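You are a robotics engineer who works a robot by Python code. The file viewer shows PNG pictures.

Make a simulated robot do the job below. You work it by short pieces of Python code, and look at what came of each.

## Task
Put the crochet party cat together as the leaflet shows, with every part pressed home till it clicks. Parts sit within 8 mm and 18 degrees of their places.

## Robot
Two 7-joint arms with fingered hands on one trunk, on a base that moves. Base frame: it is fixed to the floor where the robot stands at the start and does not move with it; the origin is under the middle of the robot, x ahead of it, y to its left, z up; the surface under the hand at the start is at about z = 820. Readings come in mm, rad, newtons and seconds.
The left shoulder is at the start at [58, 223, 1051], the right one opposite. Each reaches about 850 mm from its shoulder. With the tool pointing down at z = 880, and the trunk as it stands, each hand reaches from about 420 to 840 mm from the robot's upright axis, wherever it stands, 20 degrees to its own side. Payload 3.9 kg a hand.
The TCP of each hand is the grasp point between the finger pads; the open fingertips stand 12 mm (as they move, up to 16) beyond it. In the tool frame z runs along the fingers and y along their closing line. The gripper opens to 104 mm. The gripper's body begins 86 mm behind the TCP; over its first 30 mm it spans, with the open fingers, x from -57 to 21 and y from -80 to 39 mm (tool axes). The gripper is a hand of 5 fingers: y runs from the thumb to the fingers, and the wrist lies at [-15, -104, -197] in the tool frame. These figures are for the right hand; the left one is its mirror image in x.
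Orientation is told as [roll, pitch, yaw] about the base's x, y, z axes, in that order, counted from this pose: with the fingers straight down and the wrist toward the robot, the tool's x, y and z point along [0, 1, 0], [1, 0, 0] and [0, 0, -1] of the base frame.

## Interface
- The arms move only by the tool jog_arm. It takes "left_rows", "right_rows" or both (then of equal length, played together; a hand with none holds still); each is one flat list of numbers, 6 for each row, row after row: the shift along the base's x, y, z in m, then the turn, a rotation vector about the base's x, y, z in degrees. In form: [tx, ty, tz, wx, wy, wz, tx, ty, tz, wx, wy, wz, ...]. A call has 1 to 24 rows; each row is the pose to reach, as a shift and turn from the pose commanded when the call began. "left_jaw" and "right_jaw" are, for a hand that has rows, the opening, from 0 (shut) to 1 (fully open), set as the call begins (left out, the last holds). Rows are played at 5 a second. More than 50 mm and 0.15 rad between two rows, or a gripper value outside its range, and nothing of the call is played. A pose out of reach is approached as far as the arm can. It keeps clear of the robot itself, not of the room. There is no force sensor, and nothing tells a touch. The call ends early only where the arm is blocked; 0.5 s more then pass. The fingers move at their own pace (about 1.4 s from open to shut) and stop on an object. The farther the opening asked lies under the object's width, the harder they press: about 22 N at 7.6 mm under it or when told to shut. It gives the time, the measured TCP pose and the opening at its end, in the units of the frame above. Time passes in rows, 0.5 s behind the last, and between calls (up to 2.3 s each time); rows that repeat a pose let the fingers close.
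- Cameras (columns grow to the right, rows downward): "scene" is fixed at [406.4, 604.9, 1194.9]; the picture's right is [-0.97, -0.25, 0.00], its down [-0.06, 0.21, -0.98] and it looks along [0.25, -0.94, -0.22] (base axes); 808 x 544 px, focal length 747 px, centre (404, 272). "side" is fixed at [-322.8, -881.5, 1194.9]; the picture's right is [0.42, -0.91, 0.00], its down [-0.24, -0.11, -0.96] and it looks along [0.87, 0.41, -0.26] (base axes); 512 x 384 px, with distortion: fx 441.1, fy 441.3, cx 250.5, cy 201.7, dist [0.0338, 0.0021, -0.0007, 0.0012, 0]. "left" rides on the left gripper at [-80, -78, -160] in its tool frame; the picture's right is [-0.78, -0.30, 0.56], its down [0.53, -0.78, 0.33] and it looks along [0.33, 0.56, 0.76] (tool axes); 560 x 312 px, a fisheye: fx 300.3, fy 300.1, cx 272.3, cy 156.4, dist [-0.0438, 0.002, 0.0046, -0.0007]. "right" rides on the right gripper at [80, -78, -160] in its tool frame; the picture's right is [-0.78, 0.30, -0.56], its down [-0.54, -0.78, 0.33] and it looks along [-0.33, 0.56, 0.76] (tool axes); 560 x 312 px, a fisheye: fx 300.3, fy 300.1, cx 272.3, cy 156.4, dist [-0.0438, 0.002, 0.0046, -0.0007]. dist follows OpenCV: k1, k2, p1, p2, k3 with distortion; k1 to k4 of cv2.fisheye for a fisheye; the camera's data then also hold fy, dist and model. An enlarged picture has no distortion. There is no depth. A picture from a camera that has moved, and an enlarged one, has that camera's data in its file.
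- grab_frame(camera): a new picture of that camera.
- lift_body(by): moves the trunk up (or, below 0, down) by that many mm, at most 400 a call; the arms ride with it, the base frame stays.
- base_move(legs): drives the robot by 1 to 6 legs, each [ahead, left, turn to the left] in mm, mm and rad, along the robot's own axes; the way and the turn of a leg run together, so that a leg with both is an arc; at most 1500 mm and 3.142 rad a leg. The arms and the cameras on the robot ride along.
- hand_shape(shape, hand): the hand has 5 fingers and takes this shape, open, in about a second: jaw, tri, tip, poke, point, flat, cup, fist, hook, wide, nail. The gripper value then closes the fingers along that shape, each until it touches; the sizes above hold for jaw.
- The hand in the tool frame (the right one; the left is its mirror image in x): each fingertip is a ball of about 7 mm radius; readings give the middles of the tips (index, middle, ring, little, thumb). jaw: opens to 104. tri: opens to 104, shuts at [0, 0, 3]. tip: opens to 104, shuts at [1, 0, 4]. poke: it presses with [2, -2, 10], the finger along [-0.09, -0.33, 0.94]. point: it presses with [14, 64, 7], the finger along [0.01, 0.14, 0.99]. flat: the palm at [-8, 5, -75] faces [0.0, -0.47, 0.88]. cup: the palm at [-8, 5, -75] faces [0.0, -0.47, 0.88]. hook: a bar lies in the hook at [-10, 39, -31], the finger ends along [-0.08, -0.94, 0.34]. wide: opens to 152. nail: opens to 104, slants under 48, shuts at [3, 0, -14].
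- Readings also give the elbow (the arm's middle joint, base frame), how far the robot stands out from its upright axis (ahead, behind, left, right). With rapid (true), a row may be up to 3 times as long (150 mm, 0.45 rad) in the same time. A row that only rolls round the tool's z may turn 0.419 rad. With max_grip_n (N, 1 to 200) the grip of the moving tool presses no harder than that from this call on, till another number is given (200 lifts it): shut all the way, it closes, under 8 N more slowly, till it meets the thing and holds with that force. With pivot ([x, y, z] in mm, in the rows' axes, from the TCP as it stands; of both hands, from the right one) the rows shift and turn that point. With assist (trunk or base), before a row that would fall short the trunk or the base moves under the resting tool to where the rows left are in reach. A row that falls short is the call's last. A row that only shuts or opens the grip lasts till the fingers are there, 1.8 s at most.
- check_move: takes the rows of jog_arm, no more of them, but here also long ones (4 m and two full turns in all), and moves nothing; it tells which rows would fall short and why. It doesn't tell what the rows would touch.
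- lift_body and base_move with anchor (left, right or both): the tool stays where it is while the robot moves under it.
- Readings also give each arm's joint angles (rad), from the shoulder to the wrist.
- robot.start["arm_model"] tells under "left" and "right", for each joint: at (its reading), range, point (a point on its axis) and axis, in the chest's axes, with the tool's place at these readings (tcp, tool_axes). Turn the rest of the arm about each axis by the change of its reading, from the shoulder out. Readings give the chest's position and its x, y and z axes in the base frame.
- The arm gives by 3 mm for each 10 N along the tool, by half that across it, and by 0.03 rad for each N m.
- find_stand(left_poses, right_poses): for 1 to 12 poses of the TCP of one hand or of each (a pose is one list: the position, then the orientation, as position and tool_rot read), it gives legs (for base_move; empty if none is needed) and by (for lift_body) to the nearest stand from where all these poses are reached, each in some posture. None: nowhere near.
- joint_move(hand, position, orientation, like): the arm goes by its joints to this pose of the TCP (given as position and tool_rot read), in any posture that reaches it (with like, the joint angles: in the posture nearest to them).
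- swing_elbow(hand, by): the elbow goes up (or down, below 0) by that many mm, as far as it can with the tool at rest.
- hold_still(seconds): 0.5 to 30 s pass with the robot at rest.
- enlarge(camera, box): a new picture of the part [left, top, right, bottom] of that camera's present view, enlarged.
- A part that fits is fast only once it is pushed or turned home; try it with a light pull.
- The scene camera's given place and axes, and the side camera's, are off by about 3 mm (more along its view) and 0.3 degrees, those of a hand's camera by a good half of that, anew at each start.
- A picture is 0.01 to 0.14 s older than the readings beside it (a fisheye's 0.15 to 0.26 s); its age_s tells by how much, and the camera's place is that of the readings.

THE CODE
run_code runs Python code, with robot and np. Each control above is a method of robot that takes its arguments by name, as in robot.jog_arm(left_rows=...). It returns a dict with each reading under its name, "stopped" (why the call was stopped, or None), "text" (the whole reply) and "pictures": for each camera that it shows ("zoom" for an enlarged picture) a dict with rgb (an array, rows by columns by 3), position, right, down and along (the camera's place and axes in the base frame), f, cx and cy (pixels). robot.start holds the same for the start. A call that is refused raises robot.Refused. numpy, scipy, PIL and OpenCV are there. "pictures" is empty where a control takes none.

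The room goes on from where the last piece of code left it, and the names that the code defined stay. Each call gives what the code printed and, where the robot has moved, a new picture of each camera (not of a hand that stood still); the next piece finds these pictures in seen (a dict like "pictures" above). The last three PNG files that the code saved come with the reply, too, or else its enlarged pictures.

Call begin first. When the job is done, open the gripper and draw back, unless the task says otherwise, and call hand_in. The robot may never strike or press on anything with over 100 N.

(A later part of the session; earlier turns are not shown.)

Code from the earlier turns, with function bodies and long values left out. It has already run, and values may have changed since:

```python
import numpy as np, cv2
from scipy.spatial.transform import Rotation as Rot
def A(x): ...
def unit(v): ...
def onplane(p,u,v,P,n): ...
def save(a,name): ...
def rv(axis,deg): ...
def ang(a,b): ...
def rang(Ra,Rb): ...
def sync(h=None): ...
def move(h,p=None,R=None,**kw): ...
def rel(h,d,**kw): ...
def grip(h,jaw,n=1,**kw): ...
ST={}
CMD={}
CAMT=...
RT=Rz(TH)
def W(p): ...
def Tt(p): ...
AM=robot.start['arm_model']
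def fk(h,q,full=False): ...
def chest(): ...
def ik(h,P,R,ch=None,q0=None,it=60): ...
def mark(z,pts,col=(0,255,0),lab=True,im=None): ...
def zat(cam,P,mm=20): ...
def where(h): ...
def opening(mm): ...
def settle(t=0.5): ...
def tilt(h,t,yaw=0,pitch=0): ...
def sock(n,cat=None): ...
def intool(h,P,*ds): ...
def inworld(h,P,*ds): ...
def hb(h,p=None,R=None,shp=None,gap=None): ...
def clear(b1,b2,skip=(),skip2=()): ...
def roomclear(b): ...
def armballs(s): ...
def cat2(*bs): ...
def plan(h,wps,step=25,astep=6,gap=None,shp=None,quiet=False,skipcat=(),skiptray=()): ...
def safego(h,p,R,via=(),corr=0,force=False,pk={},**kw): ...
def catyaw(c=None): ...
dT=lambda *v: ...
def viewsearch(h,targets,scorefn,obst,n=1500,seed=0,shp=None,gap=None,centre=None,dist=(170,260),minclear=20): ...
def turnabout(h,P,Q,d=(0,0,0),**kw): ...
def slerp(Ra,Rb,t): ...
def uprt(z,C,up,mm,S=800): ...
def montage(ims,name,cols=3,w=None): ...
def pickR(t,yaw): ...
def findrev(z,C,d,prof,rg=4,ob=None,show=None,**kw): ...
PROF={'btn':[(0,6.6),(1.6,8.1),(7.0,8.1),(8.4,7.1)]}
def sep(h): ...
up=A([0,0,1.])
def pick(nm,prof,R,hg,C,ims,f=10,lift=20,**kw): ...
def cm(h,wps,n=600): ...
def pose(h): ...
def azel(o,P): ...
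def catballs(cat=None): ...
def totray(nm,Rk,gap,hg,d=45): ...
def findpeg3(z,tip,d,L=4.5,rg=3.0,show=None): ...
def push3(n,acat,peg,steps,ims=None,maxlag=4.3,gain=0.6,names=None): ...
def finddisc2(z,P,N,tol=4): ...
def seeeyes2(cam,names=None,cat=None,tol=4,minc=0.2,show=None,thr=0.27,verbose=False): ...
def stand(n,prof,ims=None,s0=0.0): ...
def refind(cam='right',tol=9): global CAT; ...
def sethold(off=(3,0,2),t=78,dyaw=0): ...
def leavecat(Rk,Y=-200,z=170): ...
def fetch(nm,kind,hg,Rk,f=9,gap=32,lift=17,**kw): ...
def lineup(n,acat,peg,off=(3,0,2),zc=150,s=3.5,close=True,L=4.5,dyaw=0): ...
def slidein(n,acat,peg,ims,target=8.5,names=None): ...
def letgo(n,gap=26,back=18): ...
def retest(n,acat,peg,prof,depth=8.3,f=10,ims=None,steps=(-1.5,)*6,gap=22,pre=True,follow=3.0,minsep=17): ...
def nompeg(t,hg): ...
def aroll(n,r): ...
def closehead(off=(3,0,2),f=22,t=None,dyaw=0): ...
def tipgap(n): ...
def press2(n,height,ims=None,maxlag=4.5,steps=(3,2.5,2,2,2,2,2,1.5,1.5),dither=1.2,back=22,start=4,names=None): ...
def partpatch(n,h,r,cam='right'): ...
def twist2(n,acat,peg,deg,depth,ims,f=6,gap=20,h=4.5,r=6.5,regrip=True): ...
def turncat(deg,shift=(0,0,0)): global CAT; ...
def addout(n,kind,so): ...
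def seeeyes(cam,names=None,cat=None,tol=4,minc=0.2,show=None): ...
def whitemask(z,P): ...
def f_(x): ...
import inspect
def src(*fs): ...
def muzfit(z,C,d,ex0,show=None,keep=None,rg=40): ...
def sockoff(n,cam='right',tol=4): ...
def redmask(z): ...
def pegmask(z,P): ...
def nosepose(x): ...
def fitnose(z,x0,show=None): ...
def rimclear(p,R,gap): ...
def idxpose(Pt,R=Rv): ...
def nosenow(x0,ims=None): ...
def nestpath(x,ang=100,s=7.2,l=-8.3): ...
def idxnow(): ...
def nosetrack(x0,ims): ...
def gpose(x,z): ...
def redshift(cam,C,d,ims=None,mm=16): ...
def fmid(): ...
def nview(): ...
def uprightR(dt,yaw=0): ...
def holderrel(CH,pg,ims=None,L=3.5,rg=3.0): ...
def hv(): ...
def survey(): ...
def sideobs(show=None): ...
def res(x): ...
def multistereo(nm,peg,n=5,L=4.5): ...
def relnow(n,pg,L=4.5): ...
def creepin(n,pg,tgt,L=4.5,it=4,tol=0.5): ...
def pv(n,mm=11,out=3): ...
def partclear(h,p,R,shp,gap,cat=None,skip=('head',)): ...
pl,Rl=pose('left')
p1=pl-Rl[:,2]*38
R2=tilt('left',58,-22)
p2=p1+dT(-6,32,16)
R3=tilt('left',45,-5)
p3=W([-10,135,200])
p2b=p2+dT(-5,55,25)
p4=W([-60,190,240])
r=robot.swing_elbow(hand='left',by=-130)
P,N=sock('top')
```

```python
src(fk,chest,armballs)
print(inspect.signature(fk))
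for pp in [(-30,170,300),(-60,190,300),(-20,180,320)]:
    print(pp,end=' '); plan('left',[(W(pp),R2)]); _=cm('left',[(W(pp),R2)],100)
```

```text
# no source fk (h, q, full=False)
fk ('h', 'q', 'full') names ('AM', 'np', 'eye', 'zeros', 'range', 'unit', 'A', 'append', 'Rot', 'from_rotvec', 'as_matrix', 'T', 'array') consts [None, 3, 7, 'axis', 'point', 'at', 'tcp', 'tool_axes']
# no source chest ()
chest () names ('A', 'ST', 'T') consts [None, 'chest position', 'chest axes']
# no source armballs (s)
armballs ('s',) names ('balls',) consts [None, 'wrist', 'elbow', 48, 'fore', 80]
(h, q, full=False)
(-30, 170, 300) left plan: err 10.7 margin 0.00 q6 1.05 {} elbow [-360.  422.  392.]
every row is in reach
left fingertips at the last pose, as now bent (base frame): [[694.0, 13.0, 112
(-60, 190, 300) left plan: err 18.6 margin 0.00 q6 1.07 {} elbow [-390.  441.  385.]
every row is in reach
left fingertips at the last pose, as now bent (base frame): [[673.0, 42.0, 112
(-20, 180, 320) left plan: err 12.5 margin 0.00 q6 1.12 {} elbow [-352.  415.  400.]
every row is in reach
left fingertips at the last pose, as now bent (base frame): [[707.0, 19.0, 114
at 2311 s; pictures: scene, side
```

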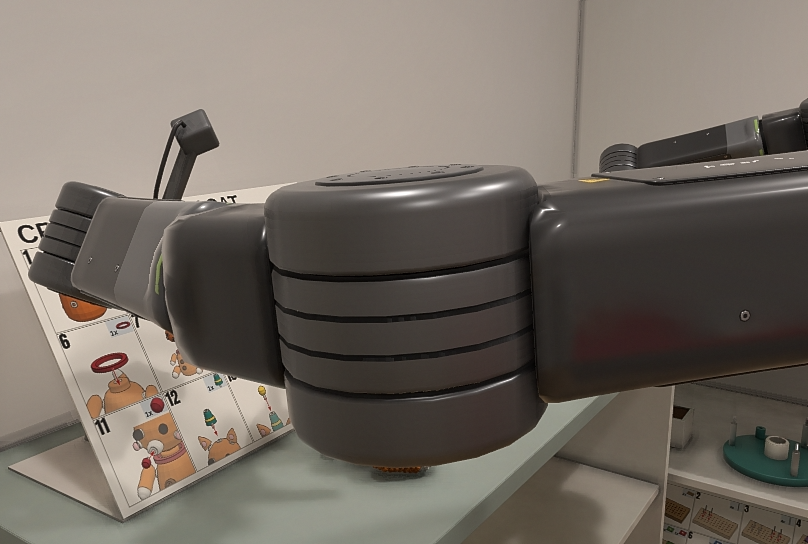

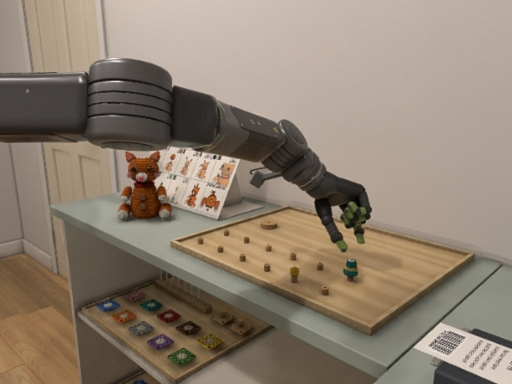

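```python
sync('left'); move('left',W([-30,170,305]),R2,step=15); settle(); where('left')
qa=A(ST['left_joint angles']); pt,Rt_=W([-90,170,310]),tilt('left',25,0)
o=ik('left',pt,Rt_,q0=A([1.12,0.82,-1.22,1.58,1.5,-0.6,0.49])); qb=o['q']; print(qb.round(2),o['marg'],o['err'],Tt(o['elbow']).round())
cp,cR=chest(); 
f0=fk('left',qa); print([np.shape(x) for x in f0]); print(Tt(cp+cR@f0[0]), Tt(pose('left')[0]))
for s_ in np.linspace(0,1,9):
    f_=fk('left',qa+(qb-qa)*s_); p_,R_=cp+cR@f_[0],cR@f_[1]; b=hb('left',p_,R_)
    print(round(s_,2),Tt(p_).round(),{k:v[0] for k,v in roomclear(b).items()},clear(b,catballs())[0])
```

```text
left T [-29.8 171.8 301.3] gap 96.7 cmd err [ 0.2  1.8 -3.7] 0.2 elbow [-363.  422.  396.] q [2.072, 1.011, -2.035, 1.297, -0.253, 1.061, 3.023]
[ 1.6   1.15 -0.99  1.94  1.55 -1.36  0.94] 0.5754277962971557 2.3050985028099787e-13 [-385.  446.  329.]
[(3,), (3, 3)]
[-29.56 173.94 301.88] [-29.85 171.77 301.3 ]
0.0 [-30. 174. 302.] {'table': 277.1, 'wall': 306.0, 'leaflet': 205.8} 160.7
0.12 [  9. 144. 366.] {'table': 338.1, 'wall': 274.4, 'leaflet': 222.5} 194.4
0.25 [ 42. 142. 422.] {'table': 367.5, 'wall': 249.6, 'leaflet': 253.3} 225.1
0.38 [ 67. 157. 455.] {'table': 378.4, 'wall': 231.5, 'leaflet': 273.5} 257.8
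0.5 [ 81. 177. 457.] {'table': 390.8, 'wall': 221.3, 'leaflet': 274.2} 270.4
0.62 [ 77. 188. 433.] {'table': 399.6, 'wall': 225.4, 'leaflet': 258.9} 255.5
0.75 [ 48. 186. 391.] {'table': 363.8, 'wall': 251.6, 'leaflet': 231.8} 220.4
0.88 [ -9. 176. 346.] {'table': 326.7, 'wall': 300.0, 'leaflet': 231.0} 191.9
1.0 [-90. 170. 310.] {'table': 295.5, 'wall': 373.3, 'leaflet': 269.2} 172.0
at 2313 s; pictures: scene, left, side
```

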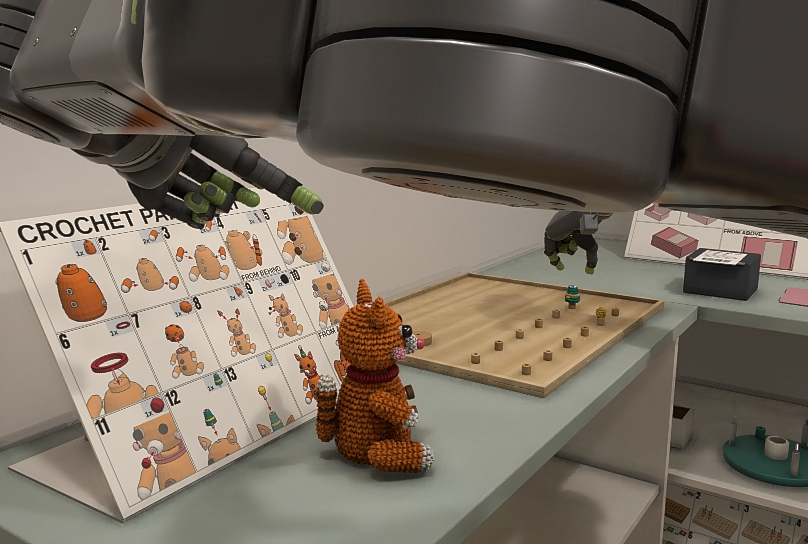

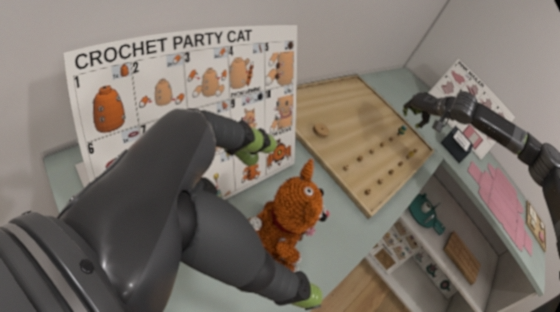

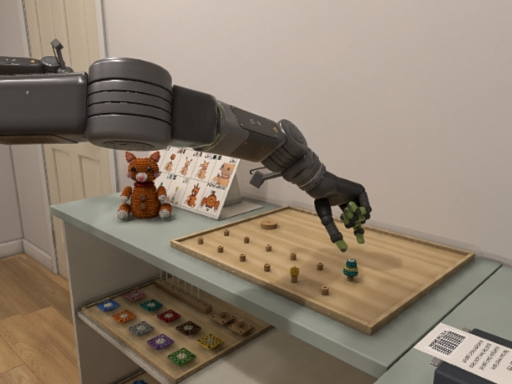

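```python
B0=A([[0,1,0],[1,0,0],[0,0,-1.]]).T
rpy=lambda R:Rot.from_matrix(R@B0.T).as_euler('xyz')
print(rpy(pose('left')[1]),ST['left_tool_rot'])
assert np.abs(rpy(pose('left')[1])-A(ST['left_tool_rot'])).max()<0.02
r=robot.joint_move(hand='left',position=pt.tolist(),orientation=rpy(Rt_).tolist(),like=qb.tolist()); print(r['stopped'])
settle(); sync('left'); where('left')
P,N=sock('top'); Rhat=pickR(0,catyaw()); phat=P+up*(11+3.5)
obst=hb('right',phat,Rhat,'tip',22); o_=ik('right',phat,Rhat); print(o_['marg'],o_['q'].round(2),Tt(o_['elbow']).round()); obst=cat2(obst,armballs(o_))
print(partclear('right',phat,Rhat,'tip',22,skip=()),partclear('right',phat,Rhat,'tip',40,skip=()))
def sf(o):
    az,el,d=azel(o,P)
    if not (12<el<27) or d>330: return None
    if not (95<az<112 or 168<az<185): return None
    return abs(np.sin(np.radians(az-239)))-abs(el-18)/40-d/1500
pv_,Rv_=viewsearch('left',[P,P+up*25],sf,obst,n=4000,dist=(190,320),minclear=30,gap=20)
print(azel(pv_+Rv_@CAMT['left'][0],P))
```

```text
[-1.01  0.   -0.74] [-1.012, 0.003, -0.742]
None
left T [-90.5 170.7 310.7] gap 96.7 cmd err [0. 0. 0.] 0.0 elbow [-388.  442.  328.] q [1.581, 1.145, -0.965, 1.934, 1.548, -1.368, 0.935]
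0.5913593644591422 [ 1.53  0.19 -1.23  1.29  1.26 -1.22  0.19] [-204. -334.  298.]
{'head': (6.6, 'f0t')} {'head': (10.6, 'f0t')}
727 score 1.00 tcp [ 88.  78. 208.] cam [-68. 192. 233.] clear 52.4 q [ 0.74  0.2   0.05  1.21  1.81 -0.94 -0.7 ] elbow [-318.  220.   86.]
(np.float64(111.81353597705983), np.float64(17.988632966928513), np.float64(214.52439606132552))
at 2318 s; pictures: scene, left, side
```

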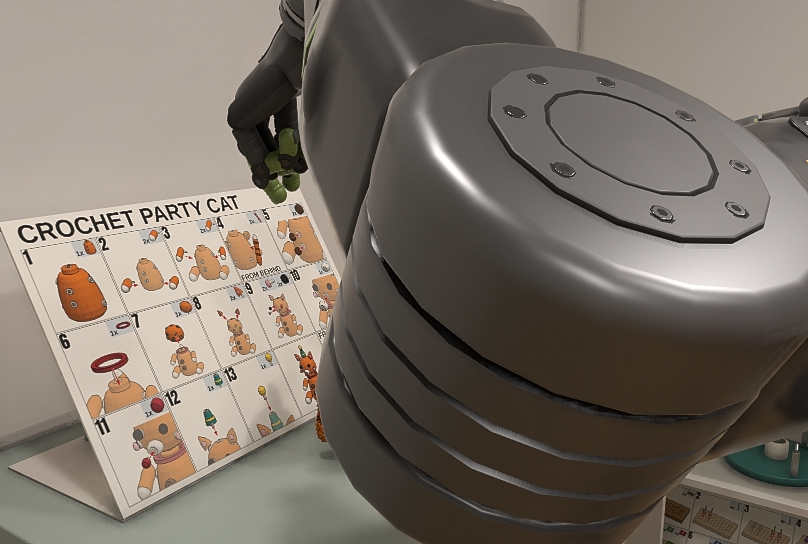

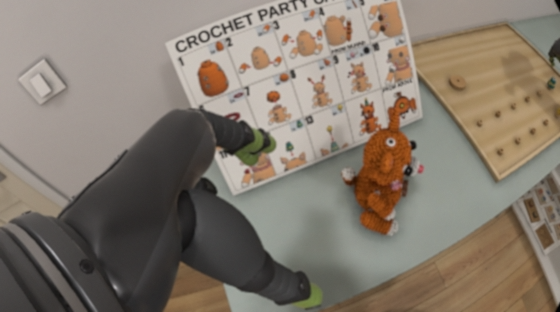

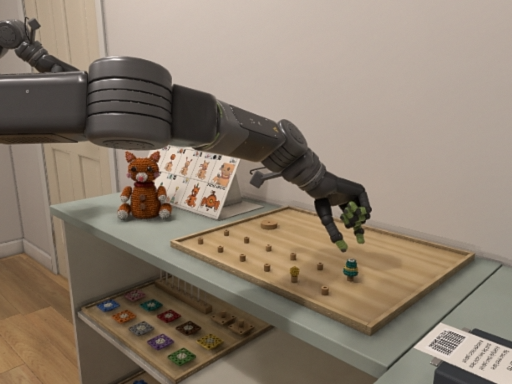

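```python
grip('left',opening(20),n=3,max_grip_n=6)
pc,Rc=pose('left'); print(rang(Rc,Rv_))
safego('left',pv_,Rv_,via=[(W([30,150,280]),slerp(Rc,Rv_,0.7))],step=22,astep=7); where('left')
P,N=sock('top'); montage([uprt(zat(c,P,45),P,up,32,S=560)['rgb'] for c in ('side','scene','left')],'a.png',3)
```

```text
65.37189855908933
left plan: err 0.0 margin 0.58 q6 -0.71 {} elbow [-317.  213.   85.]
left T [ 88.5  77.1 206.3] gap 18.8 cmd err [ 0.2 -0.7 -2. ] 0.2 elbow [-327.  289.  111.] q [0.766, 0.445, -0.325, 1.218, 2.285, -0.717, -0.862]
at 2323 s; pictures: scene, left, side, a.png
```

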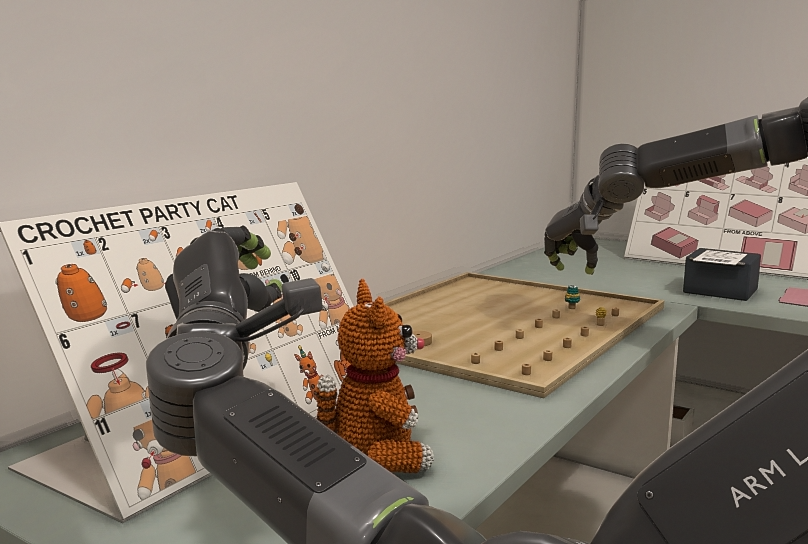

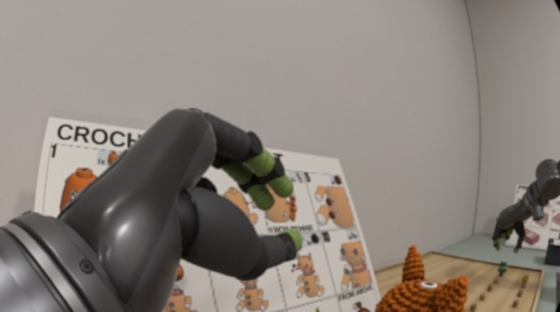

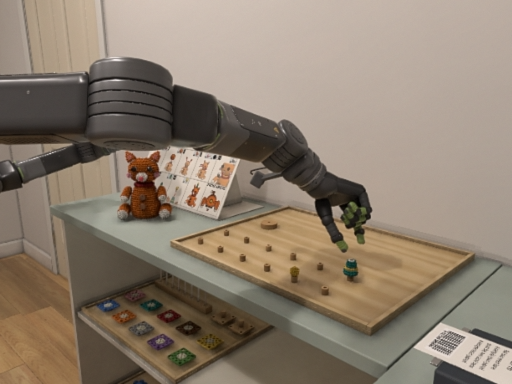

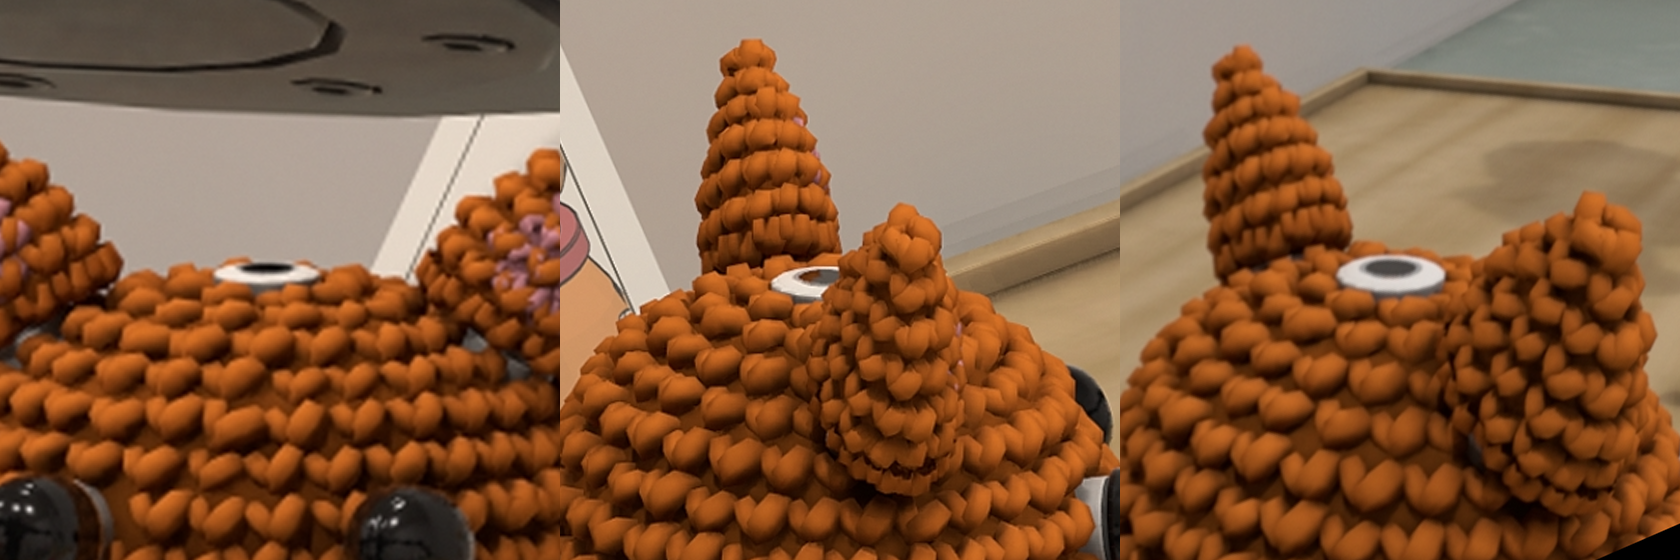

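```python
Rk=pickR(0,0); C=totray('hat',Rk,38,10,d=38); ims=[]
part=pick('hat',PROF['hat'],Rk,10,C,ims,f=10,lift=17)
hpeg=(part[0]+part[1]*8.4,part[1],part[2]); print(hpeg)
CHh=W([49,-639,21.0]); ims2=[]
e,hpeg=holderrel(CHh,hpeg,ims2,L=3.5,rg=3); print(hpeg[0],ST['right_fingertips'])
ims2+=[uprt(zat(c,CHh+up*25,42),CHh+up*25,up,30,S=500)['rgb'] for c in ('side','scene')]
montage(ims2,'a.png',4)
```

```text
right plan: err 0.0 margin 0.76 q6 -0.89 {'tray': (14.4, 'f0t', 'hat')} elbow [-339. -551.  242.]
right plan: err 0.0 margin 0.72 q6 -0.88 {'table': (15.4, 'f0t')} elbow [-341. -554.  250.]
  part moved [-0.5  0.7 -0.5] grown -0.16
  part moved [ 0.1  0.7 -0.3] grown -0.05
  off in tool [-0.5 -0.1  2.6]
  part moved [-0.3  0.2 -0.2] grown -0.10
  off in tool [ 0.7 -0.7 -1.2]
  part moved [-0. -0. -0.] grown -0.12
  off in tool [ 0.6  0.6 -0.3]
  part moved [-1.2  0.2 -0.6] grown -0.34
sep 35.1 36.2
slip mm [-0.01  0.38]
(array([ 0.62, -1.86, 21.64]), array([ 0., -0.,  1.]), array([-0.,  1.,  0.]))
tip vs hole [-0.35 -0.3   7.31] miss 0.07 predicted [-1.2  0.9  7.6]
[-0.55 -1.   21.89] [[0.1, 17.3, 4.0], [-8.1, -2.7, -57.5], [-25.5, -5.1, -64.8], [-37.4, -4.8, -70.2], [0.3, -18.9, 3.1]]
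at 2336 s; pictures: scene, right, side, a.png
```

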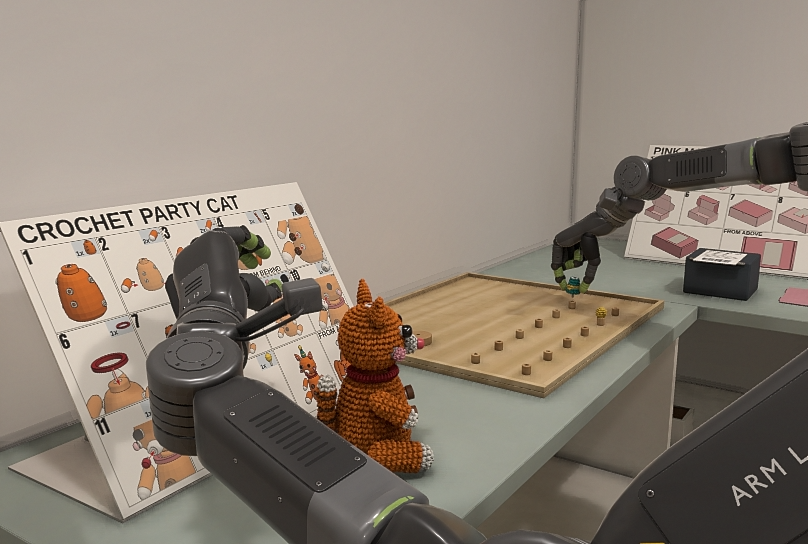

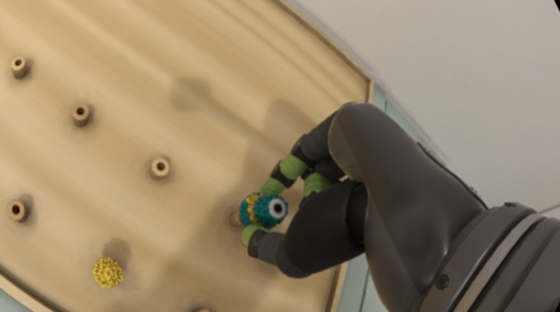

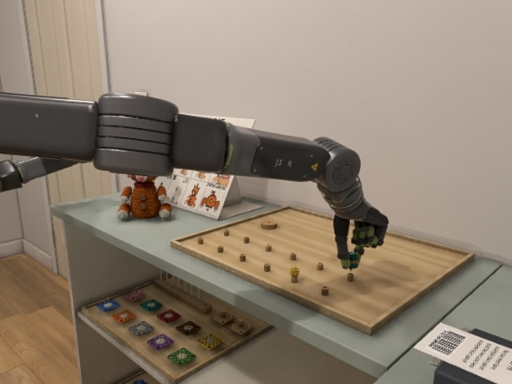

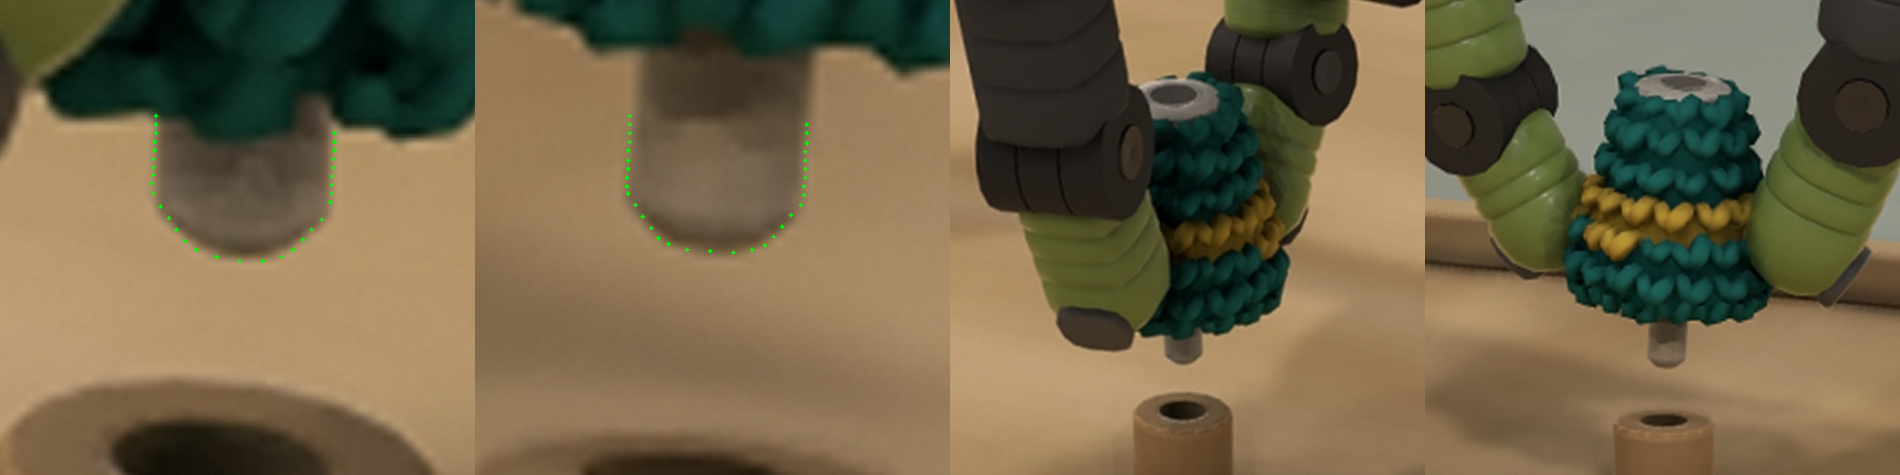

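```python
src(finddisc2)
def tri(obs_):
    M=sum(np.eye(3)-np.outer(v,v) for o,v in obs_); X=np.linalg.solve(M,sum((np.eye(3)-np.outer(v,v))@o for o,v in obs_))
    return X,max(np.linalg.norm(np.cross(X-o,v)) for o,v in obs_)
def rayto(z,uv,P,sh): 
    o=A(z['position']); return (o-sh,unit(onplane(z,uv[0],uv[1],P,unit(P-o))-o))
def holdershifts(CH,cams=('side','scene')):
    S={}
    for cam in cams:
        z=zat(cam,CH-[0,0,5],14); uv,gr=findrev(z,CH,up,PROF['holder'],rg=4); S[cam]=onplane(z,uv[0],uv[1],CH,unit(CH-A(z['position'])))-CH
    return S
def hataxis(pg,S,ims=None,H=37.7,L=3.0,top=True,rg=3):
    tp,d,a=inworld('right',*pg); o1=[];o2=[]
    for cam,sh in S.items():
        z=zat(cam,tp+sh,12); uv,sco=findpeg3(z,tp+sh,d,L=L,rg=rg,show=ims); o1.append(rayto(z,uv,tp+sh,sh))
        if top:
            Q=tp-d*H+sh; z=zat(cam,Q,12); uv,s_=finddisc2(z,Q,-d,4.5); o2.append(rayto(z,uv,Q,sh))
            if ims is not None: ims.append(cv2.resize(mark(z,[uv],lab=False),(440,330)))
    X,m1=tri(o1)
    if top:
        Y,m2=tri(o2); d=unit(X-Y); print('length %.1f miss %.2f %.2f dir T'%(np.linalg.norm(X-Y),m1,m2),(RT.T@d).round(3))
    return X,d,m1
S=holdershifts(CHh); ims=[]; X,d,_=hataxis(hpeg,S,ims); hp1=intool('right',X,d,unit(np.cross(d,pose('right')[1][:,0]))); print(hp1)
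settle(2.0); X2,d2,_=hataxis(hp1,S); print((X2-X).round(2),sep('right'))
montage(ims,'a.png',4)
```

```text
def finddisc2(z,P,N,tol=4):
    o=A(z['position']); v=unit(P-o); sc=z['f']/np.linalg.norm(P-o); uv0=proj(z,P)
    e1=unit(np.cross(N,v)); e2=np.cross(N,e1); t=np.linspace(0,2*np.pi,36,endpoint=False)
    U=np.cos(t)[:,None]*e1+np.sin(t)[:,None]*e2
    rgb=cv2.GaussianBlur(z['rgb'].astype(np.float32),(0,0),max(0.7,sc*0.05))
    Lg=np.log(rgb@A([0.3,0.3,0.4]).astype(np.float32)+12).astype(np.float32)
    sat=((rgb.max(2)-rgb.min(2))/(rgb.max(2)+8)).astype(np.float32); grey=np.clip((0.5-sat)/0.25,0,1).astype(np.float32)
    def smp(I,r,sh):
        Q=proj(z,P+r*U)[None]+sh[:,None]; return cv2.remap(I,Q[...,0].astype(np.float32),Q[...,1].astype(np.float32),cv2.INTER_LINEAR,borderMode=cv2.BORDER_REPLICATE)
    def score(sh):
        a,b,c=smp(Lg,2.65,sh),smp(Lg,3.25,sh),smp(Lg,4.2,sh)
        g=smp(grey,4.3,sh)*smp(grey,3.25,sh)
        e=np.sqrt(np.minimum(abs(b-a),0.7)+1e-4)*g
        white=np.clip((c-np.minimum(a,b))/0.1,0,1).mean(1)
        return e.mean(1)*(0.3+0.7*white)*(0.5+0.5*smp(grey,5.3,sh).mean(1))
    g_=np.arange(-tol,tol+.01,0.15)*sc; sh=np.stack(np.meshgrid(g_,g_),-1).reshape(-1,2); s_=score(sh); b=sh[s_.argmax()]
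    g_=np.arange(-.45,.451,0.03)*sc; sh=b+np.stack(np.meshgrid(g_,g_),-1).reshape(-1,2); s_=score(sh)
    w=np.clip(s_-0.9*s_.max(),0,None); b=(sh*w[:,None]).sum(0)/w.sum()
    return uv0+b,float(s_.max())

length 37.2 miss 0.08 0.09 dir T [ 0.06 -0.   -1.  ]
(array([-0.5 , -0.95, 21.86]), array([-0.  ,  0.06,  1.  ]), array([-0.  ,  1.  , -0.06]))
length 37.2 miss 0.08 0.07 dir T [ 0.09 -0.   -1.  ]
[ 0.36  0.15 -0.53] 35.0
at 2338 s; pictures: scene, side, a.png
```

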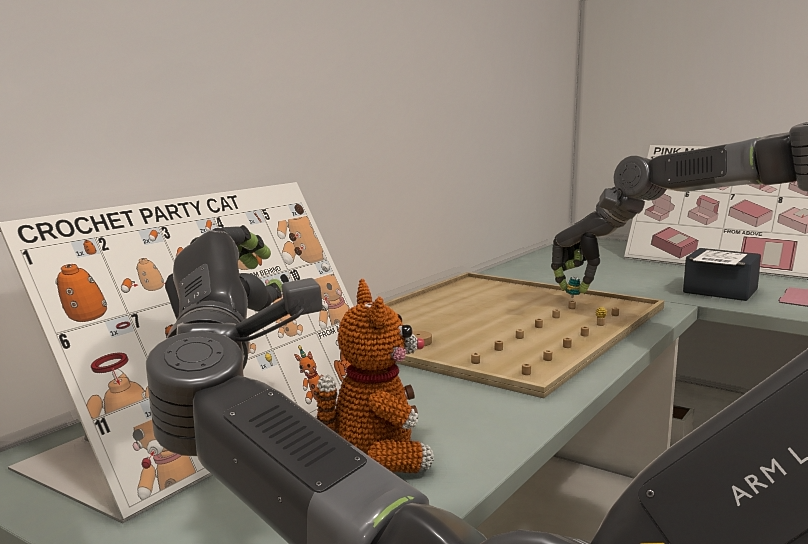

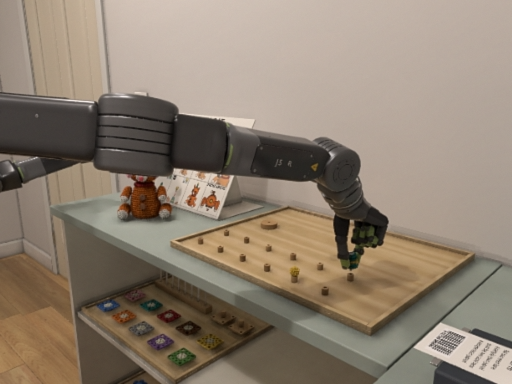

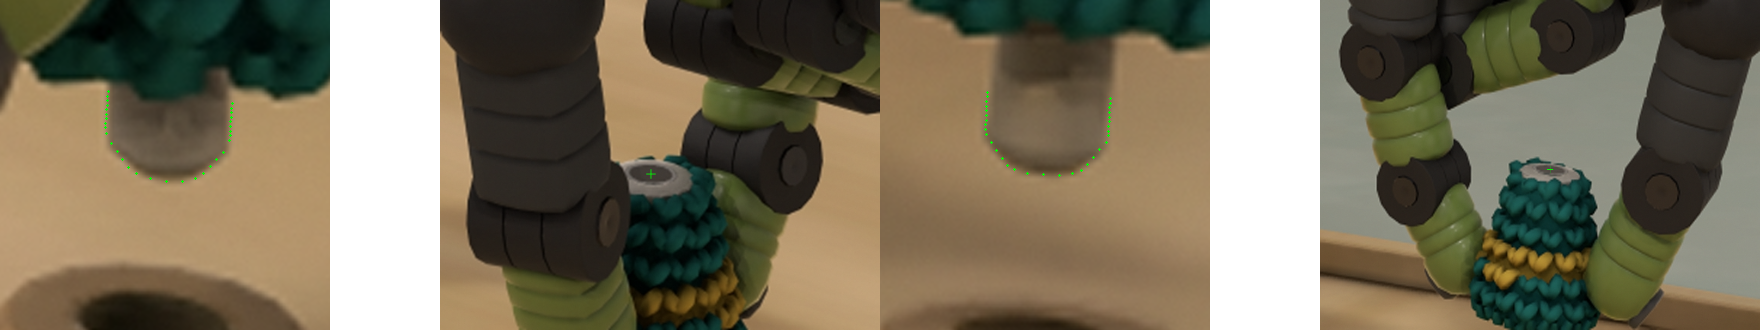

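```python
hp1=intool('right',X2,d2,unit(np.cross(d2,pose('right')[1][:,0])))
ax=unit(np.cross(d2,-up)); an=ang(d2,-up); print(an)
turnabout('right',X2,rv(ax,an),d=(CHh+up*3.0-X2),astep=3,step=2.5,jaw=0.0,max_grip_n=4); settle()
for k in range(3):
    X,d,_=hataxis(hp1,S); e=X-CHh; print('tip vs hole',(RT.T@e).round(2),sep('right')); hp1=intool('right',X,d,hp1[2])
    if np.hypot(e[0],e[1])<0.6 and e[2]<3.4: break
    rel('right',(up*2.3-e)*0.8,step=2); settle()
CH=CHh; montage(hv(),'a.png',2)
```

```text
4.920515740621881
length 37.1 miss 0.04 0.03 dir T [ 0.01  0.   -1.  ]
tip vs hole [-0.44 -0.31  3.45] 36.3
length 36.4 miss 0.71 0.04 dir T [ 0.02  0.01 -1.  ]
tip vs hole [ 0.39 -0.02  3.27] 36.3
at 2340 s; pictures: scene, right, side, a.png
```

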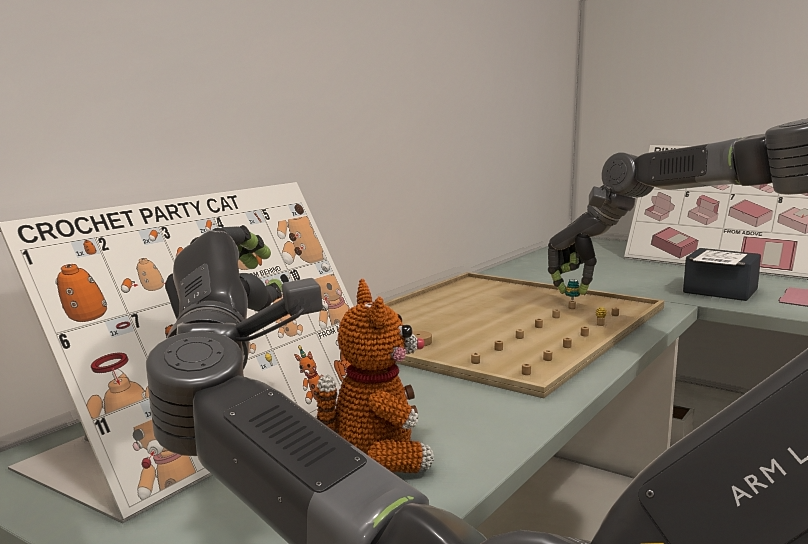

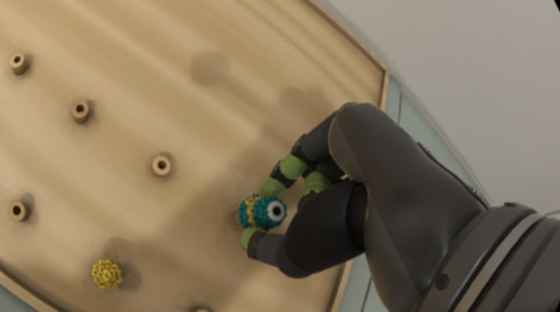

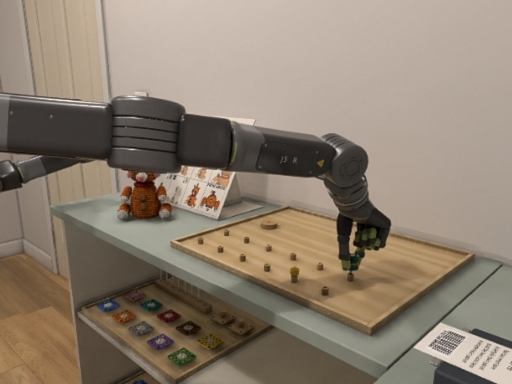

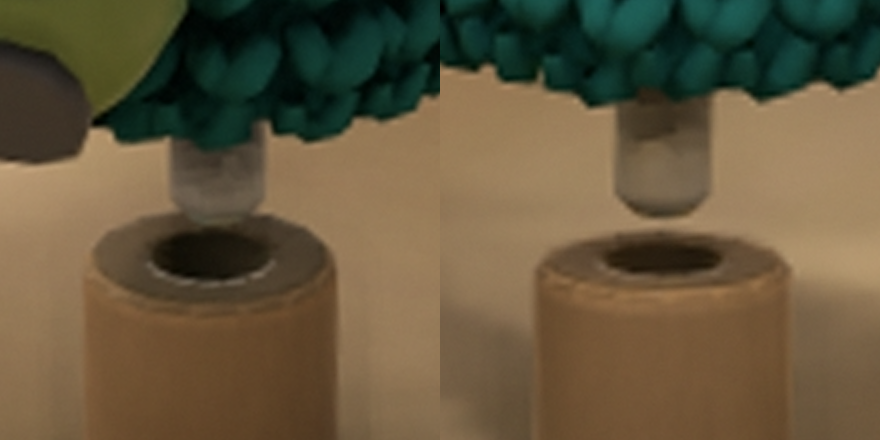

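```python
ims=[]; l0=(pose('right')[0]-CMD['right'][0])[2]
for s_ in (4.5,2.5,2.5):
    rel('right',[0,0,-s_],step=1.5); settle(); lag=(pose('right')[0]-CMD['right'][0])[2]-l0; print('lag %.1f'%lag,sep('right')); ims+=hv()
    if lag>1.9: break
montage(ims,'a.png',6,w=300)
```

```text
lag -1.4 37.7
lag 0.0 37.7
lag 0.3 37.7
at 2344 s; pictures: scene, right, side, a.png
```

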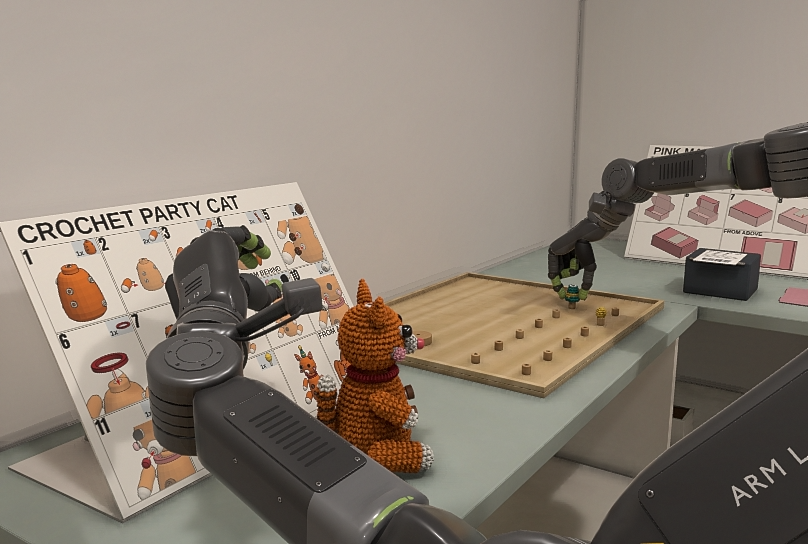

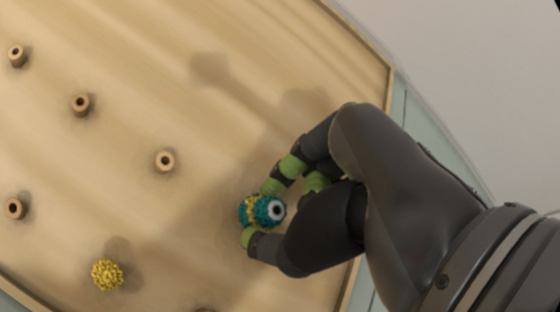

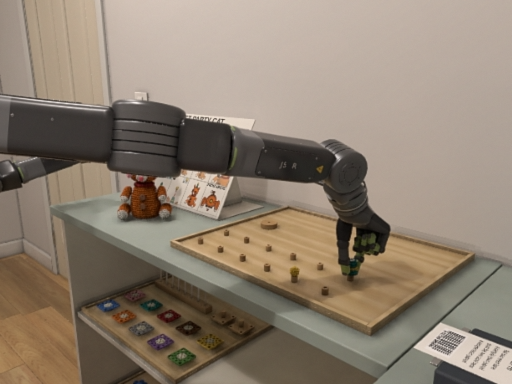

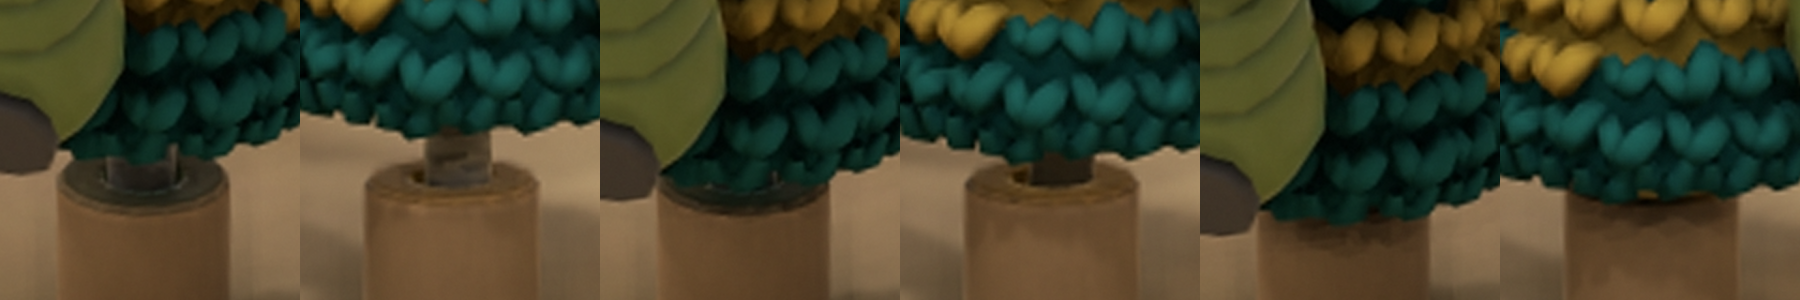

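```python
grip('right',opening(38),n=3); settle(); rel('right',[0,0,10],step=4); settle()
ims=[]; part=pick('hat',PROF['hat'],Rk,5.5,CHh,ims,f=4.5,lift=16)
hpeg=(part[0]+part[1]*8.2,part[1],part[2])
X,d,_=hataxis(hpeg,S,H=37.2); hp1=intool('right',X,d,unit(np.cross(d,pose('right')[1][:,0]))); print(hp1)
settle(2.0); X2,d2,_=hataxis(hp1,S,H=37.2); print((X2-X).round(2),sep('right'))
montage([uprt(zat(c,CHh+up*28,48),CHh+up*28,up,34,S=560)['rgb'] for c in ('side','scene')],'a.png',2)
```

```text
right plan: err 0.0 margin 0.72 q6 -0.84 {'table': (10.9, 'f0t')} elbow [-341. -560.  264.]
  part moved [ 0.2  1.  -0.4] grown -0.19
  part moved [-1.1  0.3 -0.6] grown -0.20
  off in tool [ 0.7  1.  -0.4]
  part moved [ 0.2 -1.1  0.6] grown -0.13
  off in tool [ 0.1 -0.1 -0.2]
  part moved [-0.2  0.1 -0.1] grown -0.18
sep 37.0 36.8
slip mm [-0.5   1.53]
length 37.2 miss 0.09 0.09 dir T [ 0.01 -0.01 -1.  ]
(array([-1.54, -0.85, 18.16]), array([-0.01,  0.01,  1.  ]), array([-0.  ,  1.  , -0.01]))
length 37.1 miss 0.08 0.04 dir T [ 0.01 -0.01 -1.  ]
[0.5  0.55 0.01] 37.5
at 2358 s; pictures: scene, right, side, a.png
```

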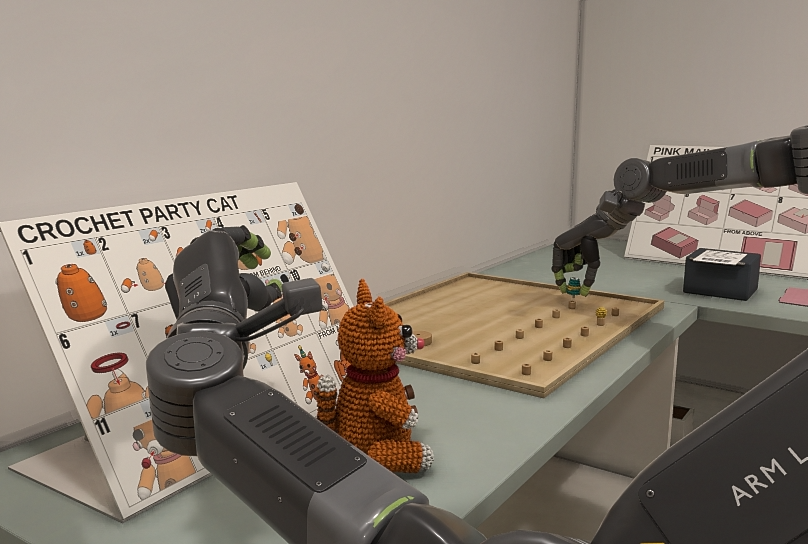

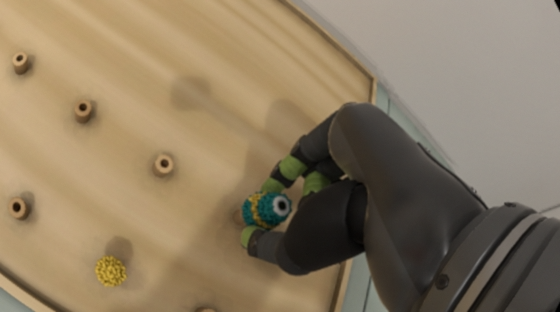

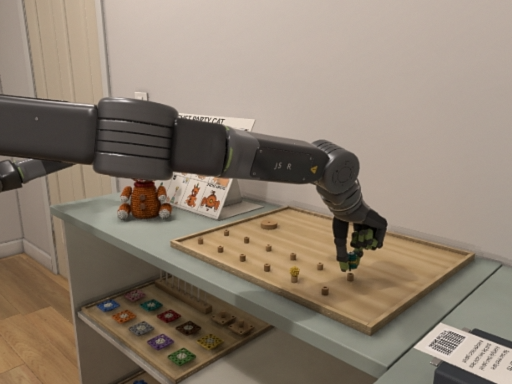

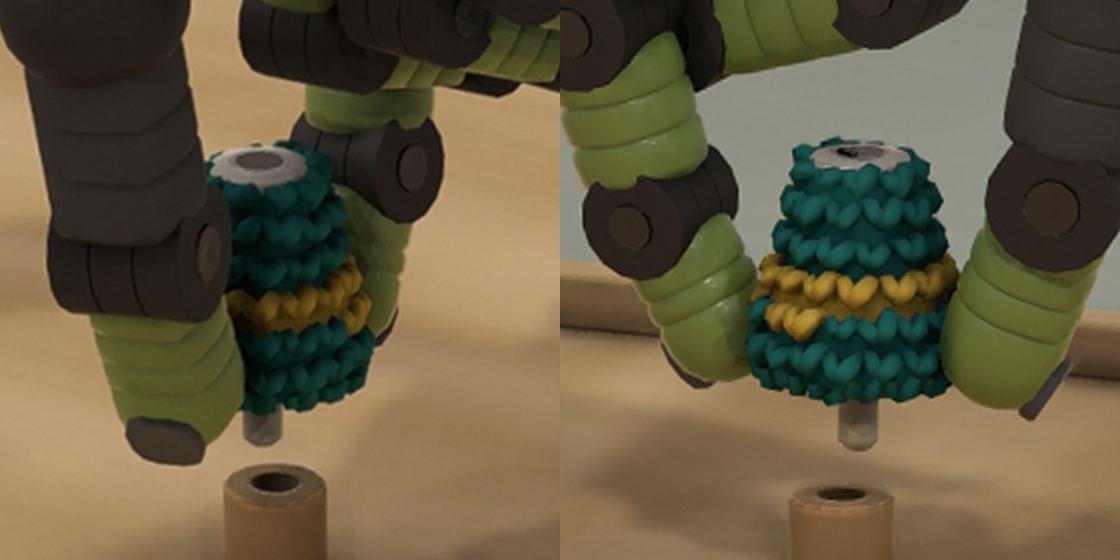

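```python
hpeg=intool('right',X2,d2,hp1[2])
def sockshifts(n,cams=('side','left'),ims=None,tol=5):
    S={}; P,N=sock(n)
    for cam in cams:
        z=zat(cam,P,12); uv,s_=finddisc2(z,P,N,tol); S[cam]=onplane(z,uv[0],uv[1],P,unit(P-A(z['position'])))-P
        if ims is not None: ims.append(cv2.resize(mark(z,[uv],lab=False),(440,330)))
        if s_<0.25: print('weak eyelet in',cam,round(s_,2))
    return S
ims=[]; S2=sockshifts('top',ims=ims); print({k:(RT.T@v).round(1) for k,v in S2.items()})
P,N=sock('top'); Rb=pickR(0,27); dd=Rb@hpeg[1]; Rg=rv(unit(np.cross(dd,-up)),ang(dd,-up))@Rb
pg=P+up*22-Rg@hpeg[0]; pc,Rc=pose('right')
safego('right',pg,Rg,via=[(pc+up*70,Rc),(W([25,-300,215]),slerp(Rc,Rg,0.5)),(pg+dT(0,-90,30),Rg),(pg+up*25,Rg)],step=30,astep=7); where('right'); print(sep('right'))
montage([uprt(zat(c,P+up*25,62),P+up*25,up,44,S=560)['rgb'] for c in ('side','left','scene')],'a.png',3)
```

```text
weak eyelet in side 0.21
{'side': array([ 1.7, -0.5,  2.7]), 'left': array([1. , 0.3, 0.3])}
right plan: err 0.0 margin 0.55 q6 -0.91 {'cat': (28.8, 'tht', 'earP')} elbow [-201. -324.  337.]
right T [ 10.3   4.2 207.9] gap 17.4 cmd err [1.8 0.  1.4] 0.5 elbow [-217. -325.  422.] q [1.948, 0.164, -1.77, 1.351, 1.449, -1.023, 0.831]
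37.6
at 2366 s; pictures: scene, right, side, a.png
```

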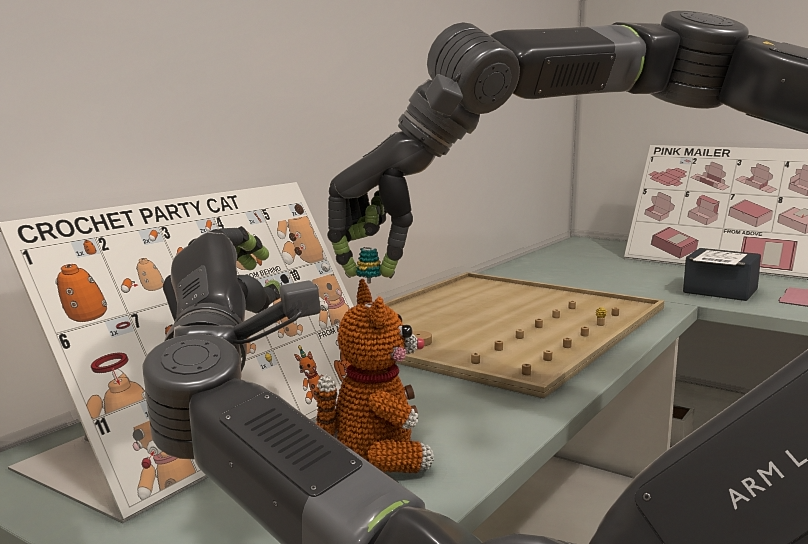

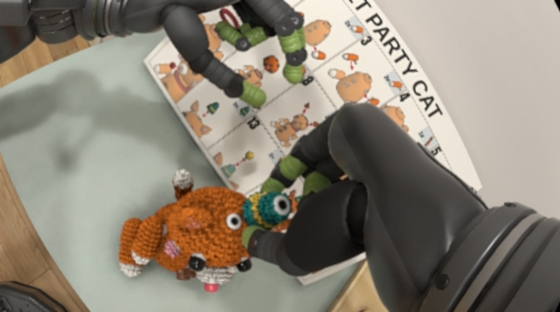

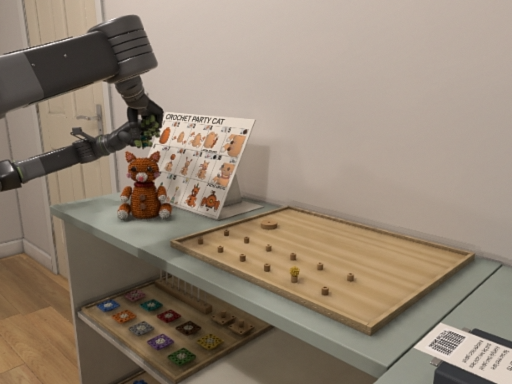

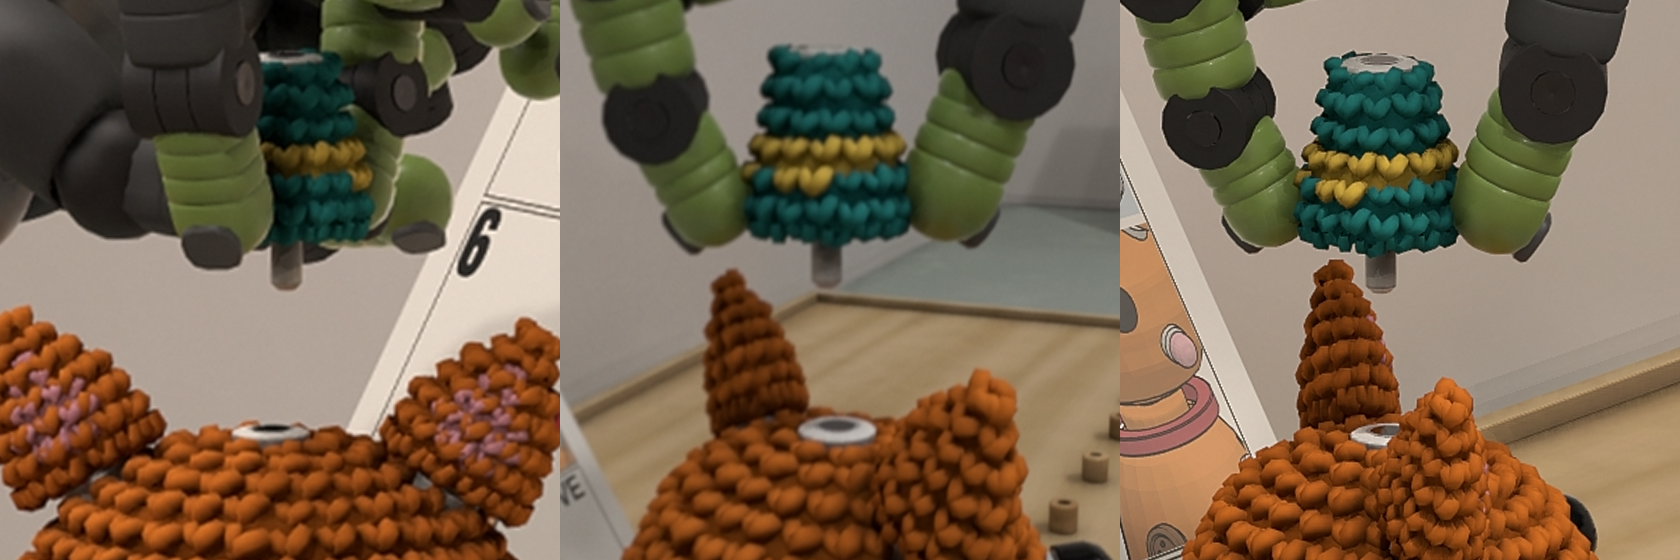

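```python
P,N=sock('top'); US=uprt(zat('side',P,16),P,up,11,S=660); save(US['rgb'],'a.png')
g=seeeyes('right',None,tol=6); print([x[0] for x in g])
S2=sockshifts('top',('left','right')); print({k:(RT.T@v).round(1) for k,v in S2.items()})
```

```text
['top', 'eyePo']
{'left': array([ 0.5, -0.2,  1. ]), 'right': array([ 0.2,  1.5, -0.2])}
at 2366 s; pictures: a.png
```

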